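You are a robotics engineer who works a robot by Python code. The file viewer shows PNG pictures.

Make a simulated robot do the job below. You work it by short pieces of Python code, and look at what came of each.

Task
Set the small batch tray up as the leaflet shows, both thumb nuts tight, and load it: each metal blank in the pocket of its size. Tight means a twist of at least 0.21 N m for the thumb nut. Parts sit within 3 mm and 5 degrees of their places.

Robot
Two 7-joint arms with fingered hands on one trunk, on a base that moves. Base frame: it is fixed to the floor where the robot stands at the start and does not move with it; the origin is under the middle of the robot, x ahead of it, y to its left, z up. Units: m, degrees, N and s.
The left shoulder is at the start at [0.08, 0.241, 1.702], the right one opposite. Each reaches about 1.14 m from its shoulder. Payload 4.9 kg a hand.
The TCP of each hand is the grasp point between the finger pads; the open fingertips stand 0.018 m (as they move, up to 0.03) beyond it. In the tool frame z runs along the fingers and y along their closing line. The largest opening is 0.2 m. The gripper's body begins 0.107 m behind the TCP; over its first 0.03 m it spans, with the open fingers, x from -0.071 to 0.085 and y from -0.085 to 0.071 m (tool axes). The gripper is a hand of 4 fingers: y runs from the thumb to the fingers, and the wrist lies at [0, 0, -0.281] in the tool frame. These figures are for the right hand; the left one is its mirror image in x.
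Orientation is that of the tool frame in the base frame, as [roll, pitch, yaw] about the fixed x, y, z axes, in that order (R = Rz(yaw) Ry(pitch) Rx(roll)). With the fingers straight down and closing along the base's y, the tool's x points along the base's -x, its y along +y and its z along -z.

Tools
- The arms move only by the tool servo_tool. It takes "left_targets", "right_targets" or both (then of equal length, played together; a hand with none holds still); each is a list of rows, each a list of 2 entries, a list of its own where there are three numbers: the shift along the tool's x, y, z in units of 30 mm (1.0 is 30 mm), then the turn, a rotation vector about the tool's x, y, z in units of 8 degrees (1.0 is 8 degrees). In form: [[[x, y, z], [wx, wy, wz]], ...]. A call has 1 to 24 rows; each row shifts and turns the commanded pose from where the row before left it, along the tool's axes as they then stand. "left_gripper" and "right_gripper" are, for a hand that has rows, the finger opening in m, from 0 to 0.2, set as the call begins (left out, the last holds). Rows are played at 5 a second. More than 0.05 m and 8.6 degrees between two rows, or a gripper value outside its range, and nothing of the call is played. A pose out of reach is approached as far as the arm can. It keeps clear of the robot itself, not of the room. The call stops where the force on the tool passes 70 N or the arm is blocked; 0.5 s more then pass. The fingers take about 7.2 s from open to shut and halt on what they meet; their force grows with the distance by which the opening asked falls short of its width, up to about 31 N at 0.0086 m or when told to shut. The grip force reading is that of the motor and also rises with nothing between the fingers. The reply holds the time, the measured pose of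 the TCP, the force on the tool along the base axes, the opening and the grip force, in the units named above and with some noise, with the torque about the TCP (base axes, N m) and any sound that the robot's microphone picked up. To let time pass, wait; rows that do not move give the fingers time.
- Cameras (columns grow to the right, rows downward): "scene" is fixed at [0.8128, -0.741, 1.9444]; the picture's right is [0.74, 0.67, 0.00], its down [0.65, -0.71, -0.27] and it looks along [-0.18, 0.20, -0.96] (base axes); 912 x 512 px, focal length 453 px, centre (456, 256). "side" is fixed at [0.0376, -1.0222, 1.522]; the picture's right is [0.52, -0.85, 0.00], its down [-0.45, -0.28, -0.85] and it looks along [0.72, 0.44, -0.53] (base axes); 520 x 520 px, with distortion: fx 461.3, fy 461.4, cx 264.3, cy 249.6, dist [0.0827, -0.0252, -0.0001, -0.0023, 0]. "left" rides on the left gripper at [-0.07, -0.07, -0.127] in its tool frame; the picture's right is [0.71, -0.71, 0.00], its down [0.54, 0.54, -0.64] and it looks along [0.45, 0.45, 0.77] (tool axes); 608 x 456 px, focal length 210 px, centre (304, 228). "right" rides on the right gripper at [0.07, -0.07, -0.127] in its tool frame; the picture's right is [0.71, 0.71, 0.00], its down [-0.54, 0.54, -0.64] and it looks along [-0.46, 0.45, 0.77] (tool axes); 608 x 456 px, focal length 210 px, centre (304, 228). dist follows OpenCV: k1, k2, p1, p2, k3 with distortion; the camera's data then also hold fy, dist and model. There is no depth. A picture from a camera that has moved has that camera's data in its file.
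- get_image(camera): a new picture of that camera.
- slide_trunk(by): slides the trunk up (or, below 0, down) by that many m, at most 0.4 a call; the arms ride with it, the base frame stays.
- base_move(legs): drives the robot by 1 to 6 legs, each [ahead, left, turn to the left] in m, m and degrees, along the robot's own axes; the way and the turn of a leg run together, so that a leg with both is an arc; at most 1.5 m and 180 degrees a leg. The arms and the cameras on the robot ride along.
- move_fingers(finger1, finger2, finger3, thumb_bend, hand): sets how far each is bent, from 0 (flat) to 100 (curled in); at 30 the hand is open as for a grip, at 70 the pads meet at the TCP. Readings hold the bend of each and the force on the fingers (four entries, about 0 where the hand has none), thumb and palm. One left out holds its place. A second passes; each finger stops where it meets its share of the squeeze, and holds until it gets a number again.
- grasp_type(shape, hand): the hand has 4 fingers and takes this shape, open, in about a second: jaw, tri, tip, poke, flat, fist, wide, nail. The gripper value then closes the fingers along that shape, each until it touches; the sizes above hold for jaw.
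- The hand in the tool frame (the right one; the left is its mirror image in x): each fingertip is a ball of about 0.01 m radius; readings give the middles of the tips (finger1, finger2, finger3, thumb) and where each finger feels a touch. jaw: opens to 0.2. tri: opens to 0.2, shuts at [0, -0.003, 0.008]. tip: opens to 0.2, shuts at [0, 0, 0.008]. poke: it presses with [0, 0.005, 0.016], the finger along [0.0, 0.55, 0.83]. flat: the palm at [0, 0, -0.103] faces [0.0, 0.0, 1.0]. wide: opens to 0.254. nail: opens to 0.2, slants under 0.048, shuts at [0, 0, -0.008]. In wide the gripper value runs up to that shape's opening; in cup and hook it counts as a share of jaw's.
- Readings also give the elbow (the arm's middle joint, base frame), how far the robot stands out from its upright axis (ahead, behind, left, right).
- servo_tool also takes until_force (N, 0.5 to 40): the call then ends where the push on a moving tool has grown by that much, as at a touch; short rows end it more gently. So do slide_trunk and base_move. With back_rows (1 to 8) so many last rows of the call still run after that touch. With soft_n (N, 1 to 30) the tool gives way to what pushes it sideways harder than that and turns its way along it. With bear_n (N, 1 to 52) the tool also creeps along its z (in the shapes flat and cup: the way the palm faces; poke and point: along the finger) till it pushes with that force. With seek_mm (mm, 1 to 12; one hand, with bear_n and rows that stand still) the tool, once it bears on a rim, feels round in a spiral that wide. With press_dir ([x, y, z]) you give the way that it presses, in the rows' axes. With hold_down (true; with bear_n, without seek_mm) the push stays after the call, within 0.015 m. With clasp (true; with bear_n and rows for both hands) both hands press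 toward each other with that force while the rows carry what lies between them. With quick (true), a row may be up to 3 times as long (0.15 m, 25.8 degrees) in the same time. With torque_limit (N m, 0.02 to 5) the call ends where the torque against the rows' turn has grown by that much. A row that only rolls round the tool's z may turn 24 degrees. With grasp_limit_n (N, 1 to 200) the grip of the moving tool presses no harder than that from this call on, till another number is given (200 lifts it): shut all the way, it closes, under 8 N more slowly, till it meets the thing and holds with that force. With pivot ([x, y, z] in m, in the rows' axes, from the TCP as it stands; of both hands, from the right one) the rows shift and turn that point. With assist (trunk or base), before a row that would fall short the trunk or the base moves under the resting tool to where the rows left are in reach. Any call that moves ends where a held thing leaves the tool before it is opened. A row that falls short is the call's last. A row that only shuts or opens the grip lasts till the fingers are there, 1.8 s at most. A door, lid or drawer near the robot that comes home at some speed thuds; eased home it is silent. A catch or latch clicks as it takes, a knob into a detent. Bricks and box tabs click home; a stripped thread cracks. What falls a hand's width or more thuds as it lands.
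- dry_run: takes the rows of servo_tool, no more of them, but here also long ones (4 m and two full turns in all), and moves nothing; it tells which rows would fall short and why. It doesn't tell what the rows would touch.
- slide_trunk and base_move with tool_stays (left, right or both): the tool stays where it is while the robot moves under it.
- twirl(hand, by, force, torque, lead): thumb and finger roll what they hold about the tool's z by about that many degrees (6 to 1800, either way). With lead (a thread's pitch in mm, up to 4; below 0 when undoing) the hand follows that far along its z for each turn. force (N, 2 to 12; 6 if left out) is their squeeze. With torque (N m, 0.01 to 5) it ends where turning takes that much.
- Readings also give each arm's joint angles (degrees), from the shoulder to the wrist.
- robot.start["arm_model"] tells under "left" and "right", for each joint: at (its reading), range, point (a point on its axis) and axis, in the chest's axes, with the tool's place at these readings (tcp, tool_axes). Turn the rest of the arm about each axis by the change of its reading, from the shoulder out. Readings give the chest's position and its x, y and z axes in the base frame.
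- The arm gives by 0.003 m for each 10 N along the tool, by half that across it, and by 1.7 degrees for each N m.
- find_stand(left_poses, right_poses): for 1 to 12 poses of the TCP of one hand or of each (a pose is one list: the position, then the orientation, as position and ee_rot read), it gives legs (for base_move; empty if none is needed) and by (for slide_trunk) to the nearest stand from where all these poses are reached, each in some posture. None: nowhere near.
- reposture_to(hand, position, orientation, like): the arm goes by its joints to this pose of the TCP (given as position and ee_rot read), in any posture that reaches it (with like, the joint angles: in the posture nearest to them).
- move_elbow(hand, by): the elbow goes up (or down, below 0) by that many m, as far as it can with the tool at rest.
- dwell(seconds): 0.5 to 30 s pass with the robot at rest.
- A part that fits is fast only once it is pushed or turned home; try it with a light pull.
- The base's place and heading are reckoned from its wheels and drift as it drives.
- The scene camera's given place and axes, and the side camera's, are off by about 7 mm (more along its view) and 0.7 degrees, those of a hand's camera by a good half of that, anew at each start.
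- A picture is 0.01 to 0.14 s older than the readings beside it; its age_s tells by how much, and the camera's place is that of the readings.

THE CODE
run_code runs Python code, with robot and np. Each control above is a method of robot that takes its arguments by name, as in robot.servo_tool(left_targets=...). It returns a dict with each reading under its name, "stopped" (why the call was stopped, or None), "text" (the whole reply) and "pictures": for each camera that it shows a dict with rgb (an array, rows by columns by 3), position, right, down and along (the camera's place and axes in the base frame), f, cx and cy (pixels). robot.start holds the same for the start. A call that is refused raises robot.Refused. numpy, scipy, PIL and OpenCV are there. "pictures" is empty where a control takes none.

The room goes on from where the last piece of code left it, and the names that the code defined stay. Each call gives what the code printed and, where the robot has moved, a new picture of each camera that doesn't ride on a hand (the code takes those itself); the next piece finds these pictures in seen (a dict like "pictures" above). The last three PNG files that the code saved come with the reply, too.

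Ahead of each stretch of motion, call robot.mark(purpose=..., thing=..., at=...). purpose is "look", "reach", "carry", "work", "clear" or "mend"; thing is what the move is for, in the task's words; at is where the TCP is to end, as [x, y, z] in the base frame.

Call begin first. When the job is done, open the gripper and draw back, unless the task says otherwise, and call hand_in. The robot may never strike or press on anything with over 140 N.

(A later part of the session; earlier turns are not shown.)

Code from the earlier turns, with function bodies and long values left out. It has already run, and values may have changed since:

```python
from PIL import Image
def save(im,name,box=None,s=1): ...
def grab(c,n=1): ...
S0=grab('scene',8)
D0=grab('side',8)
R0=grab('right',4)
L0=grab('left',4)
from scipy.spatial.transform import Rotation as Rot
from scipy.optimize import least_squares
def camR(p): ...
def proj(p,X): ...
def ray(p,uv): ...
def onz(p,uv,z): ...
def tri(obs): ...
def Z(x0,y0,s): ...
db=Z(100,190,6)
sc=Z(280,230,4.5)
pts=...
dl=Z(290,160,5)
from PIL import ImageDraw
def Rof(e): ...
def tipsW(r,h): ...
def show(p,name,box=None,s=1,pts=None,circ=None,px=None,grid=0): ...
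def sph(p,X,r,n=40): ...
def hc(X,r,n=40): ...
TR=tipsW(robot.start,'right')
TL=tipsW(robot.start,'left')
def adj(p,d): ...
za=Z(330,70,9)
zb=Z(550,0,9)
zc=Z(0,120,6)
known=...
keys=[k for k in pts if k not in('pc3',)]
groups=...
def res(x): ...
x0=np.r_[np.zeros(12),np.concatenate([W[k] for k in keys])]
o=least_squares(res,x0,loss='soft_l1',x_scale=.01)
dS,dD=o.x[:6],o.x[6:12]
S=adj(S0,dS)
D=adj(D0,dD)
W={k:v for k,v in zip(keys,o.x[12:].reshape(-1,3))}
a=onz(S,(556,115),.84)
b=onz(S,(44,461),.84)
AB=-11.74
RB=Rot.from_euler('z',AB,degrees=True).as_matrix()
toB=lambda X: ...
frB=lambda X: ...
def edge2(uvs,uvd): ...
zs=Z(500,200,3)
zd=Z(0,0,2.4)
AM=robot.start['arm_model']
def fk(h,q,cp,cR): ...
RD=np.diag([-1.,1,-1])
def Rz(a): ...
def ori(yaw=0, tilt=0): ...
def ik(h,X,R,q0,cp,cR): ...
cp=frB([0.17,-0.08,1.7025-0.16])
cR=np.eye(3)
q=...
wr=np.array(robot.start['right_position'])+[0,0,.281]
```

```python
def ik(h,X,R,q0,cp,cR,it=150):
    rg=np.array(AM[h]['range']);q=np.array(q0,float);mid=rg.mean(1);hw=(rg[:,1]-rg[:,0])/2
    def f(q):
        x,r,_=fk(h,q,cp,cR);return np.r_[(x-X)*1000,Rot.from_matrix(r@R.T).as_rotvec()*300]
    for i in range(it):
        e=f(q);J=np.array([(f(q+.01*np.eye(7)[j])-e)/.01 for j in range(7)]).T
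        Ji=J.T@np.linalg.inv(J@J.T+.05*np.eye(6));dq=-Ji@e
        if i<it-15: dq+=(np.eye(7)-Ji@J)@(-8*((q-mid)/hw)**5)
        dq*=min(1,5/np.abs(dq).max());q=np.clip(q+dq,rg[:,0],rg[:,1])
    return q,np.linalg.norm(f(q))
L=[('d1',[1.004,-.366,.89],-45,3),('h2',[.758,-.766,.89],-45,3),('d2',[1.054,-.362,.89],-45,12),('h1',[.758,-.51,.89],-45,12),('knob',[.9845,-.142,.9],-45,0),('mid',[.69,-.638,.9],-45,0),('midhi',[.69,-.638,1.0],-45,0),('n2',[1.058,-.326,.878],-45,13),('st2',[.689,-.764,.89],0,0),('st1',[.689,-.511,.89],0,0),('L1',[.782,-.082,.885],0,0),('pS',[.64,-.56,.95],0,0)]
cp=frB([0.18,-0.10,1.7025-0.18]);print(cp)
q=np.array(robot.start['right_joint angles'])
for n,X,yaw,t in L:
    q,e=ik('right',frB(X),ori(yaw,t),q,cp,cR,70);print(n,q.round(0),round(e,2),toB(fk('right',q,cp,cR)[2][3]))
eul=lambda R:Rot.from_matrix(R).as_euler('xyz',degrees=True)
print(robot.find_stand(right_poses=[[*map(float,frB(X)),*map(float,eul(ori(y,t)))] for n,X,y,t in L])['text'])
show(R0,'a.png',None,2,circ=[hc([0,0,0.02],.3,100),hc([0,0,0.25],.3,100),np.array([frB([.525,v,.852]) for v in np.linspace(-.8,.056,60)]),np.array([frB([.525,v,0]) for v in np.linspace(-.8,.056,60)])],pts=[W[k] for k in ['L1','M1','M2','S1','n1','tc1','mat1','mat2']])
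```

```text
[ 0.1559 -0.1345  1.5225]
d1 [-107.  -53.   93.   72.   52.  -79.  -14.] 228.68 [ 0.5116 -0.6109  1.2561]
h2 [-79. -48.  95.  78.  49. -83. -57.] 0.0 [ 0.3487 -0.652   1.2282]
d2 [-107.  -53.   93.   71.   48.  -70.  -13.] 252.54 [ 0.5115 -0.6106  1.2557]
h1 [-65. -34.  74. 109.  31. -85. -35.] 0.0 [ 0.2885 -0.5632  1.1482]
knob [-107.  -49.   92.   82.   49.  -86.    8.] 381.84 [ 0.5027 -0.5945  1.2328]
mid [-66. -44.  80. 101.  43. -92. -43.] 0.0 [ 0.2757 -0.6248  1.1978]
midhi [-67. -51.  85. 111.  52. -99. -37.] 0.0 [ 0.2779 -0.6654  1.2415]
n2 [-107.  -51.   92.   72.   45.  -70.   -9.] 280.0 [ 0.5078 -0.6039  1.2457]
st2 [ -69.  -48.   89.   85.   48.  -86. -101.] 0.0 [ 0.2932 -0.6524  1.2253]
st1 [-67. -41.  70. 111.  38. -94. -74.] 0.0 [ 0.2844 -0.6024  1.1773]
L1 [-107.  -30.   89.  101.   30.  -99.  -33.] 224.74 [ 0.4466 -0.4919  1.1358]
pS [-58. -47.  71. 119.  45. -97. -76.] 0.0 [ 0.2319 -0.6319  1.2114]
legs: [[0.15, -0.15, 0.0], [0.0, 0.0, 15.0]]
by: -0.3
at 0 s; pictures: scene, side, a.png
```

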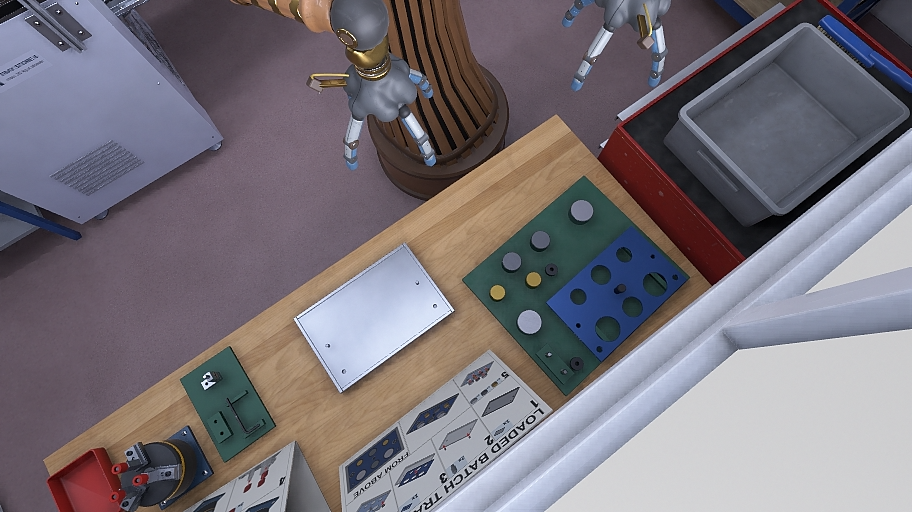

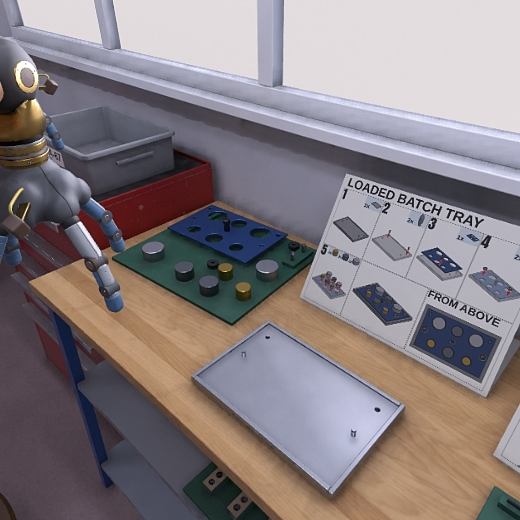

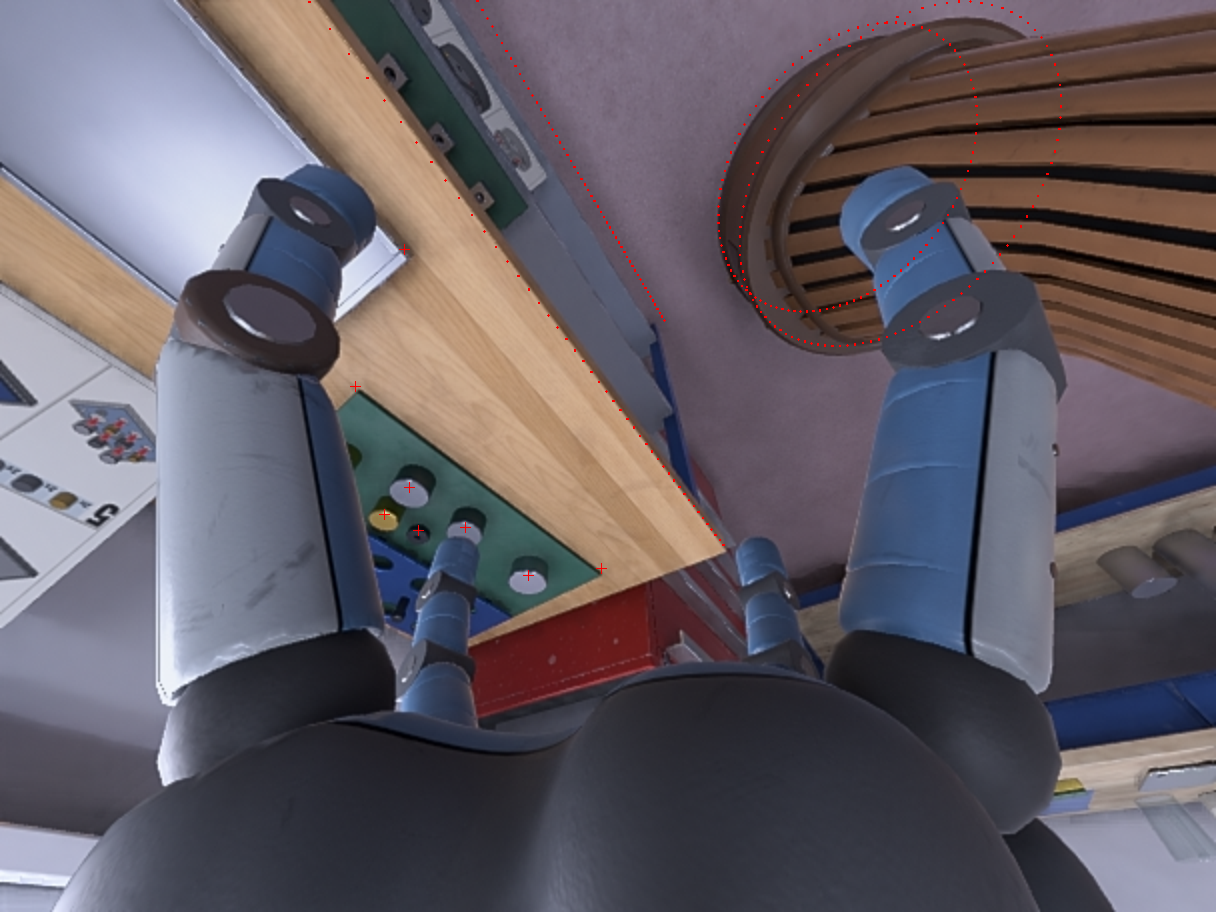

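```python
for hd,dz in [(0,-.2),(10,-.18)]:
    cp=frB([0.18,-0.13,1.7025+dz]);cR=Rz(hd);print(cp)
    q=np.array([20,50,0,50,0,-90,-30.])
    for n,X,yaw,t in [('pre',[.80,-.40,1.05],-45,3)]+L:
        q,e=ik('right',frB(X),ori(yaw,t),q,cp,cR,50);print(n,q.round(0),round(e,2),toB(fk('right',q,cp,cR)[2][3]))
```

```text
[ 0.1498 -0.1639  1.5025]
pre [  24.   15.   -6.  119.    3. -115.  -49.] 115.63 [ 0.4584 -0.3754  1.0832]
d1 [ 19.  32.  -9.  67.   5. -96. -43.] 0.0 [ 0.5752 -0.374   1.1476]
h2 [  54.   21.    2.   84.    1. -103.  -89.] 0.0 [ 0.4499 -0.4811  1.1011]
d2 [ 19.  33. -10.  65.   5. -85. -43.] 0.0 [ 0.5811 -0.3733  1.1522]
h1 [  36.   -2.   -1.  113.    5. -100.  -66.] 0.0 [ 0.3296 -0.3577  1.0553]
knob [  5.  37. -20.  61.  12. -97. -21.] 0.0 [ 0.6012 -0.3004  1.1712]
mid [  50.    6.   -2.  106.    0. -112.  -82.] 0.0 [ 0.3716 -0.3997  1.0628]
midhi [  49.   11.   -1.  115.    0. -115.  -82.] 83.7 [ 0.4045 -0.4243  1.073 ]
n2 [ 18.  33. -14.  63.   6. -83. -39.] 0.0 [ 0.582  -0.3667  1.1524]
st2 [  66.   16.   -9.   92.    2. -108. -135.] 0.0 [ 0.4039 -0.4751  1.0852]
st1 [  49.   -3.  -14.  114.   -1. -112. -114.] 0.0 [ 0.3244 -0.3506  1.0549]
L1 [  20.   17.  -46.   95.   13. -107.  -49.] 0.0 [ 0.4677 -0.3408  1.0859]
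pS [  56.   -2.  -11.  123.   -1. -115. -123.] 43.11 [ 0.3248 -0.3564  1.055 ]
[ 0.1498 -0.1639  1.5225]
pre [  32.   10.    0.  122.    1. -115.  -54.] 104.39 [ 0.456  -0.3429  1.0905]
d1 [ 27.  27.  -2.  73.   1. -97. -48.] 0.0 [ 0.576  -0.3431  1.143 ]
h2 [  59.   20.   14.   84.   -3. -101.  -96.] 0.0 [ 0.4853 -0.4455  1.1174]
d2 [ 24.  27.   1.  71.   0. -86. -49.] 0.0 [ 0.5821 -0.3345  1.1465]
h1 [ 36.  -5.  12. 113.   6. -97. -70.] 0.0 [ 0.3366 -0.3306  1.0744]
knob [ 11.  30.  -8.  70.   4. -99. -27.] 0.0 [ 0.5906 -0.2697  1.1556]
mid [  48.    4.   16.  106.   -1. -110.  -88.] 0.0 [ 0.3957 -0.3636  1.0799]
midhi [  47.    9.   19.  116.   -3. -115.  -90.] 64.16 [ 0.431  -0.3796  1.0878]
n2 [ 20.  27.   4.  69.  -1. -84. -47.] 0.0 [ 0.5802 -0.3164  1.1451]
st2 [  64.   15.   12.   90.   -3. -105. -144.] 0.0 [ 0.4489 -0.4326  1.1025]
st1 [  44.   -6.    5.  115.    1. -109. -118.] 0.0 [ 0.3318 -0.3234  1.0744]
L1 [  20.    8.  -29.  100.    4. -107.  -57.] 0.0 [ 0.4373 -0.2986  1.086 ]
pS [  45.   -6.   14.  123.    2. -115. -127.] 20.81 [ 0.332  -0.3305  1.0744]
at 0 s; pictures: none, as the robot has not moved
```

```python
print('left bench leg',onz(L0,(575/2,622/2),0),toB(onz(L0,(575/2,622/2),0)))
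print('cabinet',toB(onz(S,(220,148),0.0)))
def rows_between(X0,R0_,X1,R1,n):
    rv=Rot.from_matrix(R0_.T@R1).as_rotvec();rows=[];R=R0_
    for i in range(n):
        rows.append([list(map(float,R.T@((X1-X0)/n)/.03)),list(map(float,np.degrees(rv)/n/8))]);R=R@Rot.from_rotvec(rv/n).as_matrix()
    return rows
bp=frB([0.18,-0.15,-0.10]);bR=Rz(15);print(bp)
X=np.array(robot.start['right_position']);R=Rof(robot.start['right_ee_rot']);rows=[]
for n,Xb,yaw,t in [('pre',[.80,-.40,1.0],-45,3)]+L:
    X1=bR.T@(frB(Xb)-bp);R1=bR.T@ori(yaw,t);rows+=rows_between(X,R,X1,R1,1);X,R=X1,R1
print(robot.dry_run(right_targets=rows[:9])['text'])
print(robot.dry_run(left_targets=rows_between(np.array(robot.start['left_position']),RD,np.array([.40,.27,1.06]),RD,10))['text'])
cp=bp+[0,0,1.7025];q=np.array([20,50,0,50,0,-90,-30.])
for n,X,yaw,t in [('pre',[.80,-.40,1.0],-45,3)]+L:
    q,e=ik('right',frB(X),ori(yaw,t),q,cp,bR,50);print(n,q.round(0),round(e,2),toB(fk('right',q,cp,bR)[2][3]))
```

```text
left bench leg [-0.8672  1.6912  0.    ] [-1.1932  1.4794  0.    ]
cabinet [-0.6055 -0.8572  0.    ]
[ 0.1457 -0.1835 -0.1   ]
every row is in reach
right fingertips at the last pose, as now bent (base frame): [[0.673, -0.449, 0.953], [0.807, -0.517, 0.988], [0.738, -0.654, 0.989], [0.603, -0.587, 0.954]]
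every row is in reach
left fingertips at the last pose, as now bent (base frame): [[0.509, 0.27, 1.053], [0.399, 0.38, 1.053], [0.289, 0.27, 1.053], [0.399, 0.16, 1.053]]
pre [  33.   -0.    4.  113.    1. -110.  -54.] 0.0 [ 0.3949 -0.3346  1.1562]
d1 [ 29.  24.   1.  65.  -0. -87. -49.] 0.0 [ 0.5777 -0.3388  1.2139]
h2 [ 60.  18.  21.  76.  -4. -91. -98.] 0.0 [ 0.4928 -0.436   1.1902]
d2 [ 26.  26.   6.  63.  -2. -76. -50.] 0.0 [ 0.5856 -0.3292  1.2184]
h1 [ 35.  -9.  17. 105.   8. -86. -70.] 0.0 [ 0.3236 -0.3351  1.1554]
knob [ 13.  28.  -4.  62.   2. -89. -27.] 0.0 [ 0.5911 -0.2654  1.2268]
mid [ 46.   0.  24.  99.  -0. -99. -88.] 0.0 [ 0.3865 -0.3562  1.1564]
midhi [  45.    3.   26.  110.   -1. -113.  -89.] 0.0 [ 0.4048 -0.3627  1.1585]
n2 [ 22.  26.   8.  61.  -3. -73. -47.] 0.0 [ 0.5857 -0.3135  1.2187]
st2 [  64.   13.   20.   83.   -4.  -95. -146.] 0.0 [ 0.4564 -0.4206  1.1761]
st1 [  42.  -10.   11.  107.    2.  -98. -116.] 0.0 [ 0.3181 -0.3258  1.1558]
L1 [ 20.   5. -26.  92.   2. -96. -58.] 0.0 [ 0.4301 -0.3016  1.1615]
pS [  38.  -12.   23.  116.    5. -106. -123.] 0.0 [ 0.3004 -0.3332  1.1576]
at 0 s; pictures: scene, side
```

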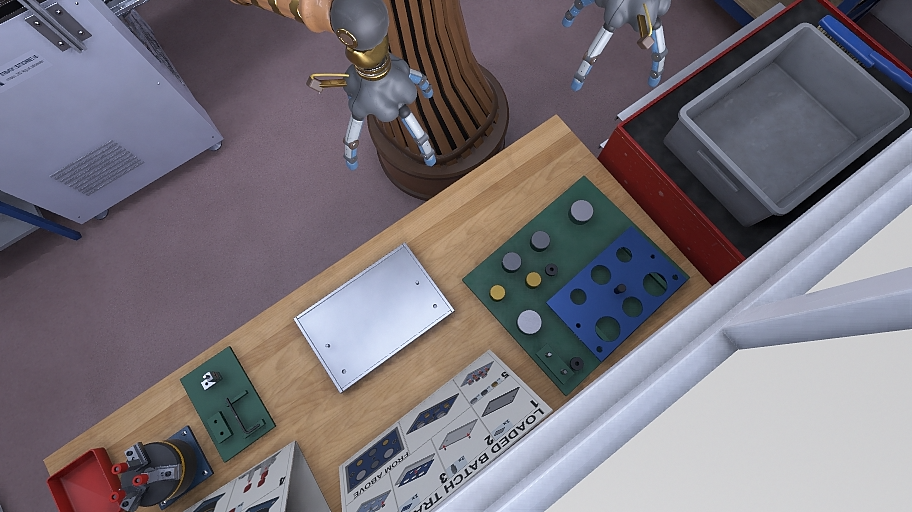

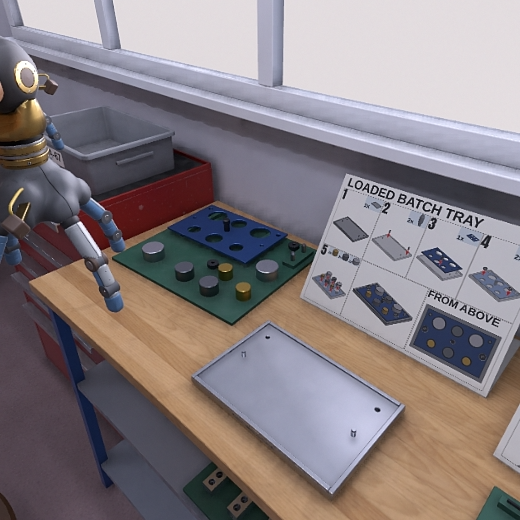

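```python
ST=dict(robot.start);LOG=[]
def upd(r,quiet=False):
    global ST
    ST=r;LOG.append({k:v for k,v in r.items() if k!='pictures'})
    if not quiet:
        R=RB.T@Rof(r['right_ee_rot'])@RD.T
        print('t',r['time_s'],'B',toB(r['right_position']),'ypr',Rot.from_matrix(R).as_euler('zyx',degrees=True).round(1),'F',toB(r['right_ft_force']).round(1),'T',toB(r['right_ft_torque']).round(2),'gap',r['right_finger_gap'],'gf',r['right_grasp_force'],'ff',r['right_finger forces'],'stop',r['stopped'])
        ex=[l for l in r['text'].split('\n') if not l.startswith(('left_','right_','time_s','trunk','robot x','stands','chest'))]
        if ex: print('   ',ex)
    return r
def cur(h='right'): return np.array(ST[h+'_position']),Rof(ST[h+'_ee_rot'])
def poses2rows(X,R,Xs,Rs):
    rows=[]
    for X1,R1 in zip(Xs,Rs):
        rows.append([list(map(float,R.T@(X1-X)/.03)),list(map(float,np.degrees(Rot.from_matrix(R.T@R1).as_rotvec())/8))]);X,R=X1,R1
    return rows
def plan(X,R,wps,R1=None,step=.035,rstep=7,rspan=(0,1),nmin=2,rnd=.03):
    Pn=[X]+[np.array(w,float) for w in wps];C=[Pn[0]]
    for i in range(1,len(Pn)-1):
        a,b,c=Pn[i-1:i+2];la,lc=np.linalg.norm(a-b),np.linalg.norm(c-b)
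        A=b+(a-b)*min(rnd,.45*la)/la;B=b+(c-b)*min(rnd,.45*lc)/lc
        C+=[(1-t)**2*A+2*t*(1-t)*b+t*t*B for t in np.linspace(0,1,12)]
    C=np.array(C+[Pn[-1]]);s=np.r_[0,np.cumsum(np.linalg.norm(np.diff(C,axis=0),axis=1))]
    if R1 is None: R1=R
    rv=Rot.from_matrix(R.T@R1).as_rotvec()
    for n in range(nmin,200):
        w=np.minimum(1,np.minimum(np.arange(n)+1,n-np.arange(n))/2.5);f=np.cumsum(w)/w.sum()
        g=np.clip((f-rspan[0])/(rspan[1]-rspan[0]),0,1)
        if np.diff(np.r_[0,f]).max()*s[-1]<=step and np.diff(np.r_[0,g]).max()*np.degrees(np.linalg.norm(rv))<=rstep: break
    Xs=np.c_[[np.interp(f*s[-1],s,C[:,k]) for k in range(3)]].T
    return poses2rows(X,R,Xs,[R@Rot.from_rotvec(rv*gi).as_matrix() for gi in g])
ZR=[[0.,0.,0.],[0.,0.,0.]]
def go(wpsB,R1=None,grip=None,step=.035,rstep=7,rspan=(0,1),still=0,nmin=2,rnd=.03,**kw):
    X,R=cur();rows=plan(X,R,[frB(w) for w in wpsB],R1,step,rstep,rspan,nmin,rnd)+[ZR]*still
    for i in range(0,len(rows),24):
        k=dict(kw)
        if grip is not None and i==0: k['right_gripper']=grip
        r=upd(robot.servo_tool(right_targets=rows[i:i+24],**k))
        if r['stopped']: break
    return r
def mark(p,t,B): robot.mark(purpose=p,thing=t,at=[float(x) for x in frB(B)])
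robot.mark(purpose='reach',thing='dowel',at=[float(x) for x in frB([.71,-.40,1.02])])
Xl,Rl=cur('left');Xr,Rr=cur()
rr=plan(Xr,Rr,[Xr+[0.0,0.02,-0.01]],bR.T@ori(-45,0),nmin=14)
lr=plan(Xl,Rl,[[.40,.27,1.06]],RD,nmin=len(rr),step=.045);print(len(rr),len(lr))
upd(robot.servo_tool(left_targets=lr,right_targets=rr,right_gripper=0.10))
print(ST['right_joint angles'],ST['left_position'])
upd(robot.base_move(legs=[[0.1205,-0.2009,15]]))
print(ST['text'])
```

```text
14 14
t 3.9 B [ 0.4402 -0.3622  1.1126] ypr [-60.   -0.2  -0.1] F [-0.3 -0.1 -0.3] T [-0.01  0.02  0.01] gap 0.0997 gf 0.0 ff [0.0, 0.0, 0.1, 0.1, 0.0, 0.0] stop None
    ["left joints allow a turn about the tool's z of: [330.0, -90.0]", "right joints allow a turn about the tool's z of: [220.0, -180.0]"]
[-43.0, -30.5, 57.8, 126.8, 26.7, -107.2, -20.5] [0.3998, 0.271, 1.0609]
t 6.2 B [ 0.7044 -0.3932  1.1111] ypr [-45.1   0.    0. ] F [ 0.2 -0.2  0.1] T [ 0.04 -0.01 -0.01] gap 0.0997 gf 0.1 ff [0.0, 0.1, 0.1, 0.1, 0.0, 0.0] stop None
time_s: 6.2
left_position: [0.4645, 0.1719, 1.0586]
left_ee_rot: [179.9, -0.2, -164.9]
left_ft_force: [0.7, -0.2, 0.1]
left_ft_torque: [0.02, -0.02, 0.01]
left_finger_gap: 0.1998
left_grasp_force: 0.1
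left_shape: jaw
left_bend: [30.0, 30.0, 30.0, 30.0]
left_finger forces: [0.0, 0.1, 0.0, 0.0, 0.1, 0.0]
left_fingertips: [[-0.11, 0.0002, 0.008], [0.0001, 0.1102, 0.0077], [0.1096, 0.0007, 0.0082], [0.0002, -0.11, 0.0077]]
left_joint angles: [-15.1, -17.4, 15.9, 123.2, 5.0, -106.4, 91.3]
left_elbow: [0.0688, 0.0709, 1.2641]
right_position: [0.6097, -0.5283, 1.1111]
right_ee_rot: [180.0, 0.0, 123.2]
right_ft_force: [0.2, -0.2, 0.1]
right_ft_torque: [0.04, -0.02, -0.01]
right_finger_gap: 0.0997
right_grasp_force: 0.1
right_shape: jaw
right_bend: [50.0, 50.0, 50.0, 50.0]
right_finger forces: [0.0, 0.1, 0.1, 0.1, 0.0, 0.0]
right_fingertips: [[0.0592, -0.0002, 0.0081], [0.0001, 0.0595, 0.0081], [-0.0606, 0.0001, 0.0088], [-0.0001, -0.0589, 0.0074]]
right_joint angles: [-43.0, -30.5, 57.8, 126.7, 26.7, -107.2, -20.5]
right_elbow: [0.2087, -0.5988, 1.3053]
trunk travel left (down, up): [-0.72, 0.12]
robot x, y, heading: [0.1486, -0.19, 15.0]
stands out: [0.521, 0.3, 0.39, 0.546]
chest position: [0.1513, -0.1937, 1.7016]
chest axes: [[0.9655, 0.2604, -0.0021], [-0.2604, 0.9655, 0.0018], [0.0025, -0.0012, 1.0]]
at 6 s; pictures: scene, side
```

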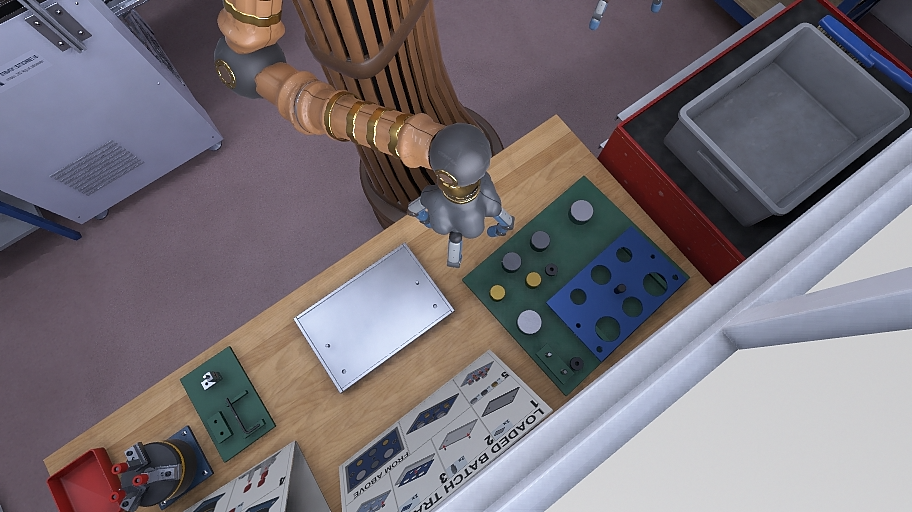

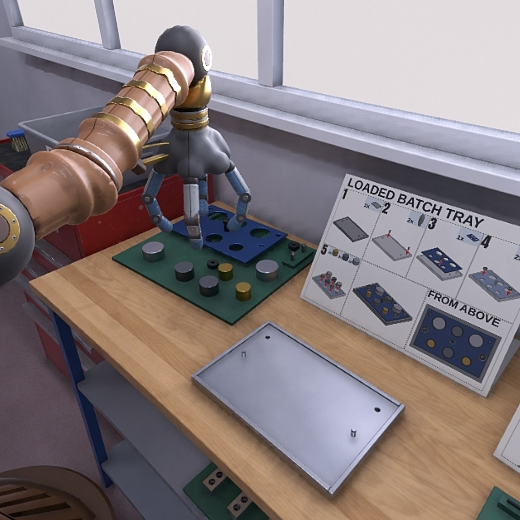

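```python
V={}
def snap(name,fixed=True):
    V[name]={'r':grab('right',4),'st':{k:v for k,v in ST.items() if k!='pictures'}}
    if fixed: V[name]['s']=grab('scene',4);V[name]['d']=grab('side',4)
    return V[name]
for i in range(3):
    p=robot.get_image(camera='right')['pictures']['right'];print(p['position'],p['along'])
snap('v1')
upd(robot.slide_trunk(by=-0.10))
snap('v2')
show(V['v1']['r'],'a.png',None,2.2,pts=list(W.values()))
show(V['v2']['r'],'b.png',None,2.2,pts=list(W.values()))
d=adj(V['v2']['d'],dD)
show(d,'c.png',(120,150,290,320),6,circ=[sph(d,t,.01) for t in tipsW(ST,'right')])
```

```text
[ 0.5146 -0.508   1.2387] [ 0.6301 -0.1298 -0.7657]
[ 0.5146 -0.508   1.2387] [ 0.6301 -0.1298 -0.7657]
[ 0.5146 -0.508   1.2387] [ 0.6301 -0.1298 -0.7657]
t 8.0 B [ 0.7037 -0.3923  1.0129] ypr [-45.1  -0.1  -0.1] F [0.6 0.6 0.3] T [-0.03  0.    0.02] gap 0.0997 gf 0.0 ff [0.0, 0.0, 0.0, 0.1, 0.0, 0.1] stop None
at 8 s; pictures: scene, side, a.png, b.png, c.png
```

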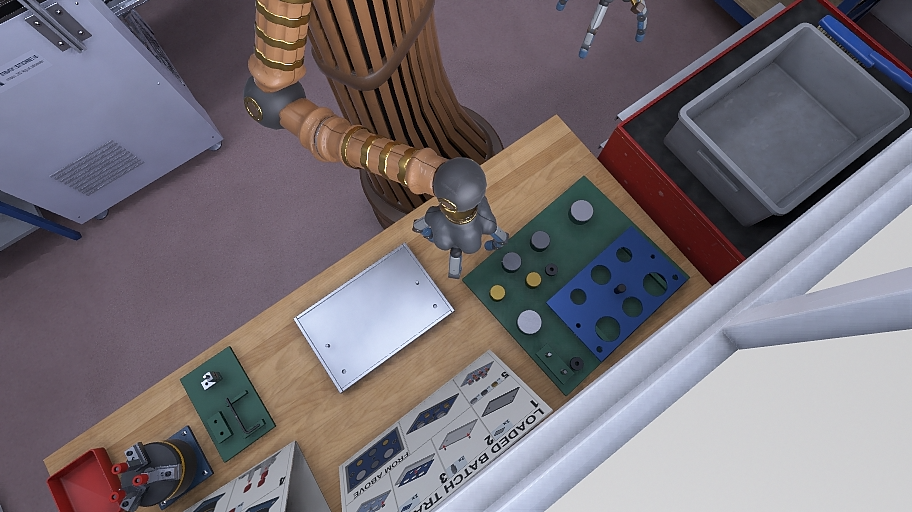

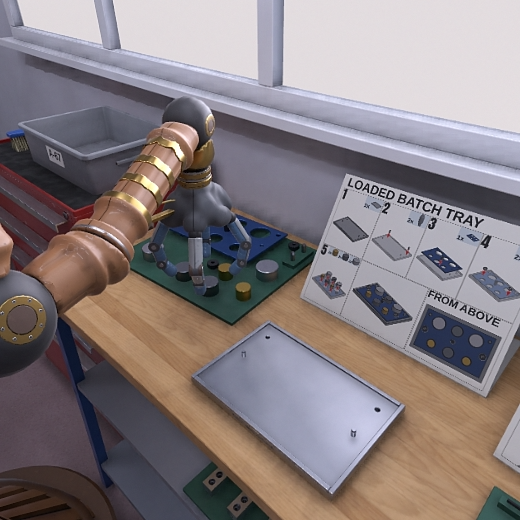

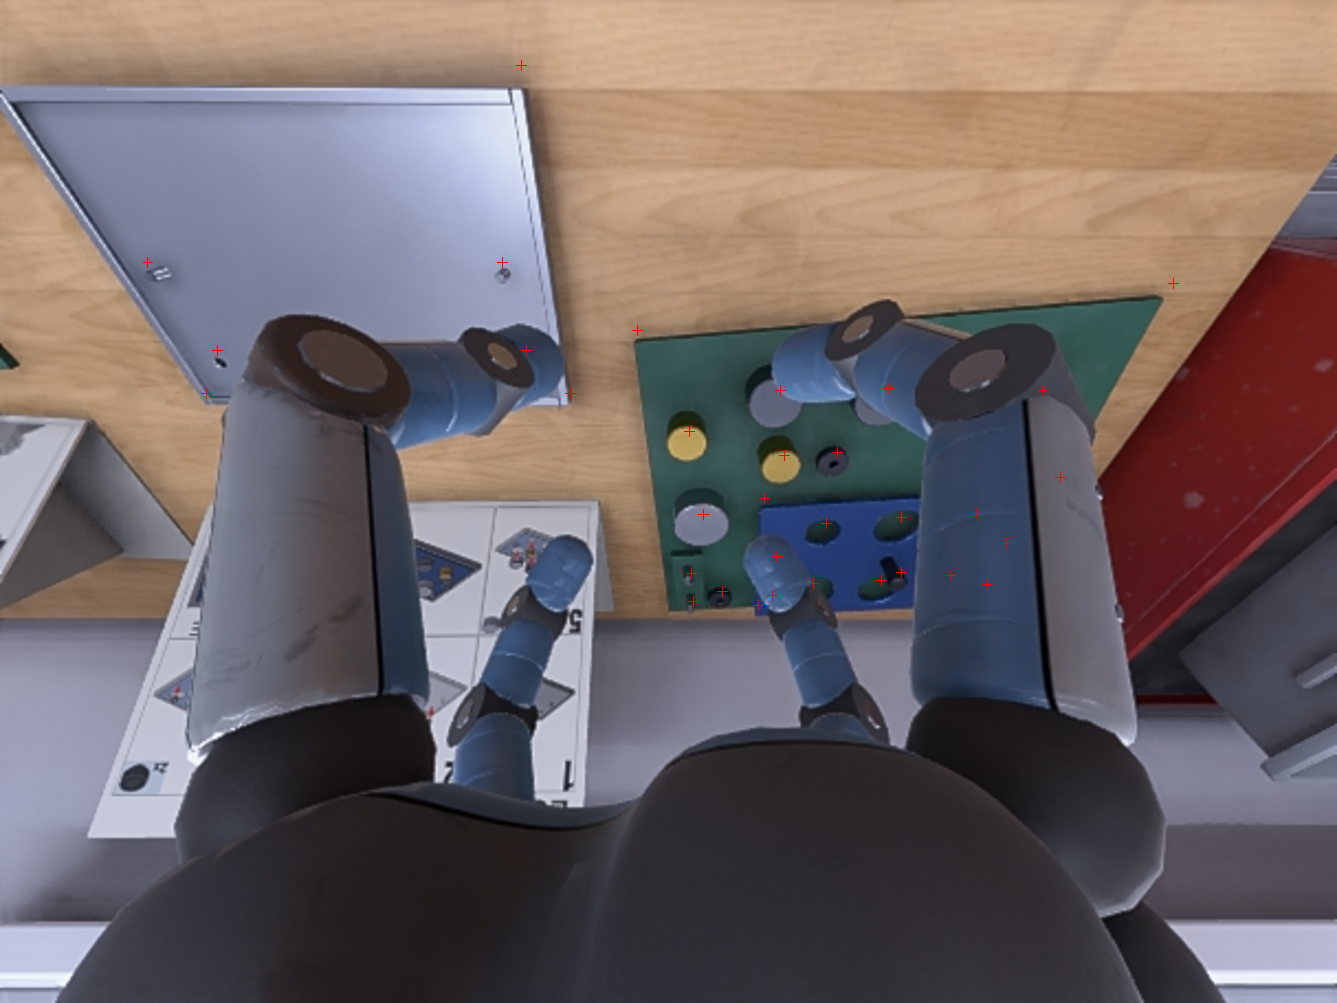

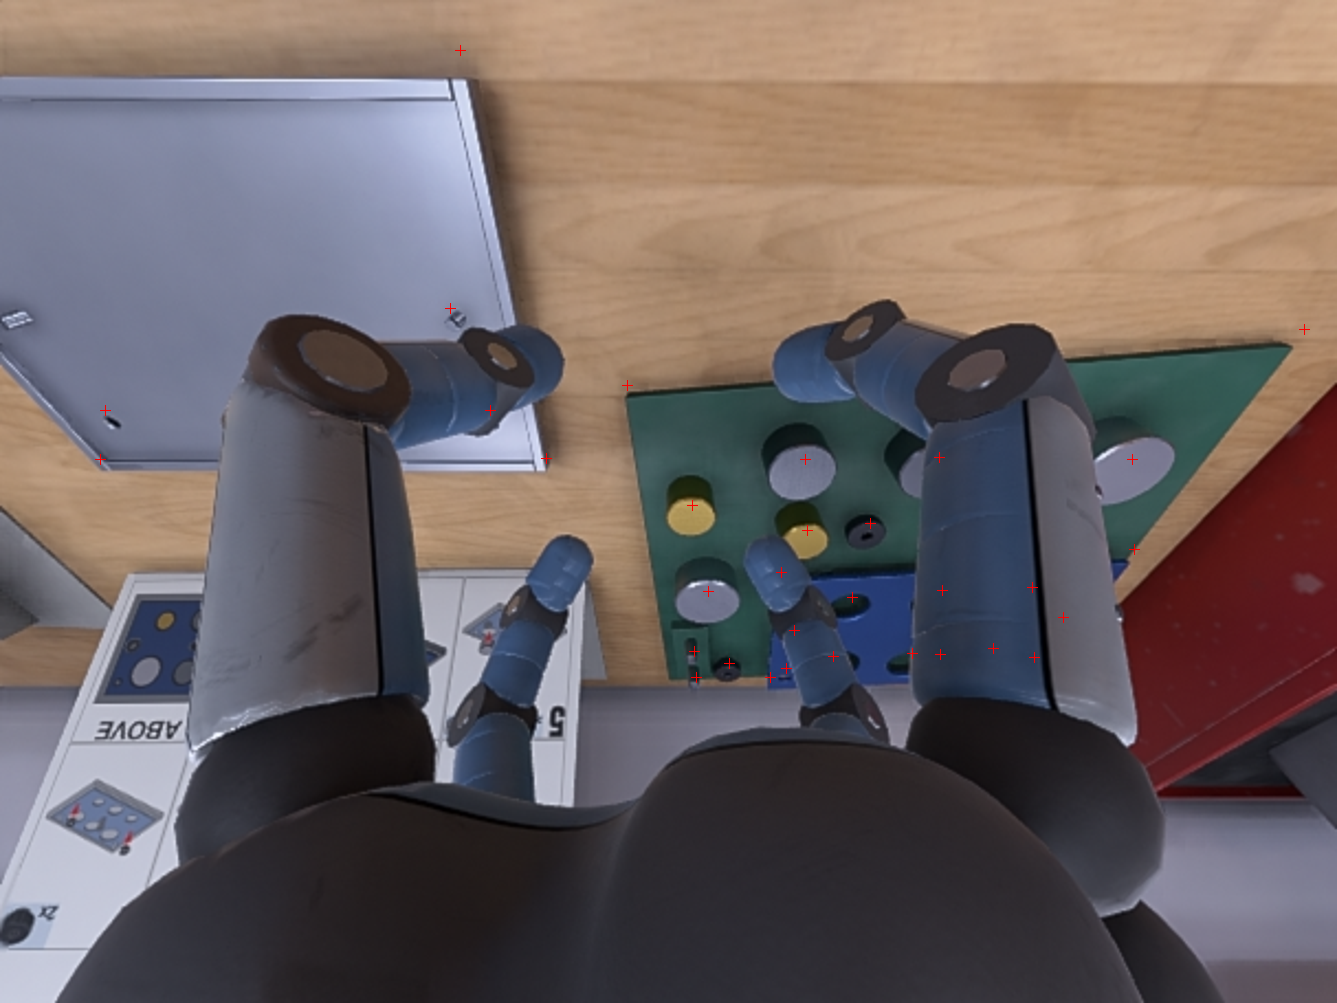

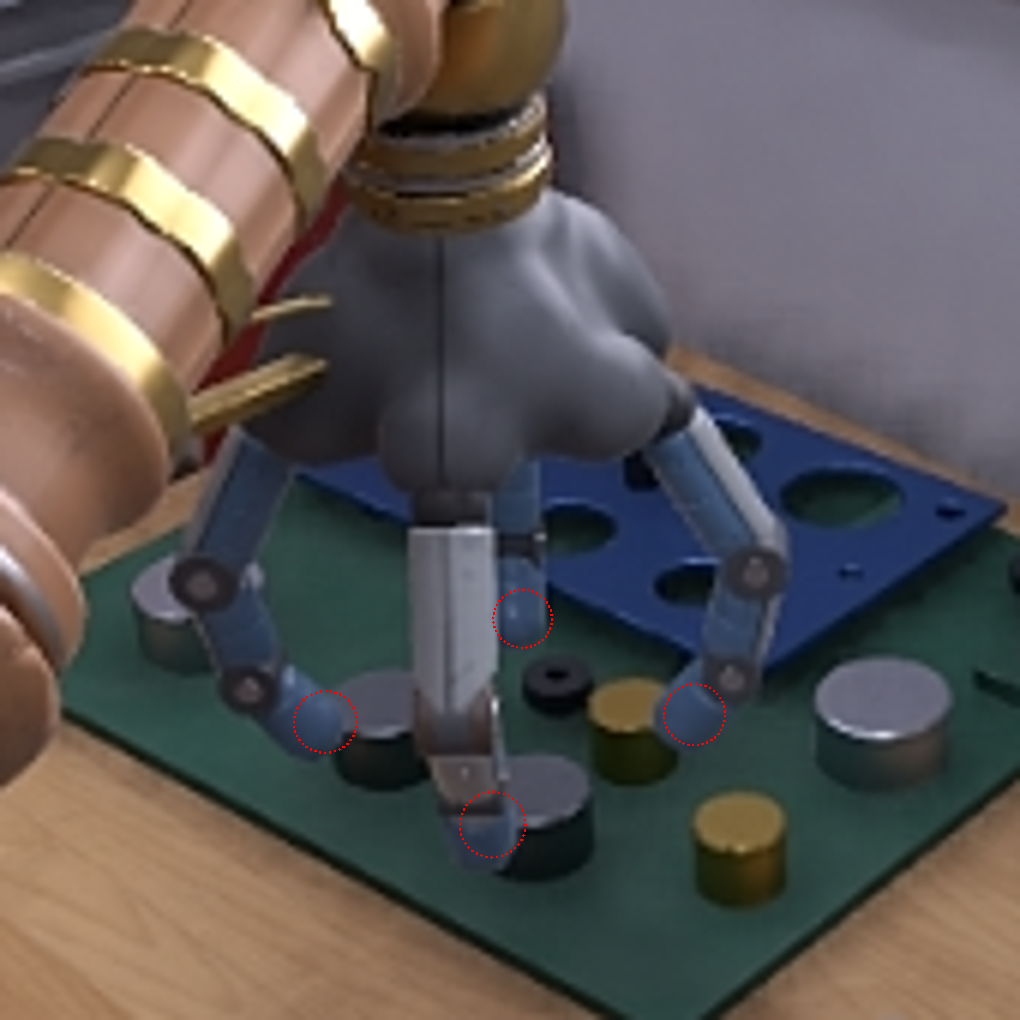

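```python
OBS={'v1':{'tc1':(524,88),'tc2':(570,405),'tc3':(205,404),'st1':(501,276),'st2':(152,274),'h2':(220,363),'mat1':(635,341),'mat2':(1163,298),'S2':(687,443),'S1':(781,467),'n1':(833,464),'L2':(701,525),'n2':(720,598),'pS1':(823,531),'pc1':(761,507),'knob':(897,580)},
'v2':{'tc1':(471,79),'tc2':(546,471),'tc3':(103,471),'st1':(454,321),'h2':(112,422),'mat1':(627,396),'mat2':(1293,346),'S2':(691,515),'M2':(803,472),'n1':(867,535),'L2':(708,600),'n2':(728,671)}}
OBS={v:{k:np.array(u)/2.2 for k,u in o.items()} for v,o in OBS.items()}
def montage(p,obs,name,hw=15,s=10,cols=4):
    n=len(obs);rows=(n+cols-1)//cols;w=2*hw*s
    M=Image.new('RGB',(cols*w,rows*w))
    for i,(k,u) in enumerate(obs.items()):
        I=Image.fromarray(p['rgb']).transform((w,w),Image.EXTENT,(u[0]-hw,u[1]-hw,u[0]+hw,u[1]+hw),Image.BICUBIC)
        d=ImageDraw.Draw(I);c=w/2;d.line([c-6,c,c+6,c],fill='red');d.line([c,c-6,c,c+6],fill='red');d.text((3,3),k,fill='yellow');d.rectangle([0,0,w,w],outline='black')
        M.paste(I,((i%cols)*w,(i//cols)*w))
    M.save(name)
montage(V['v1']['r'],OBS['v1'],'a.png');montage(V['v2']['r'],OBS['v2'],'b.png')
p=V['v2']['r'];show(p,'c.png',(180,120,430,350),5,circ=[sph(p,t,.01) for t in tipsW(ST,'right')])
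```

```text
at 8 s; pictures: a.png, b.png, c.png
```

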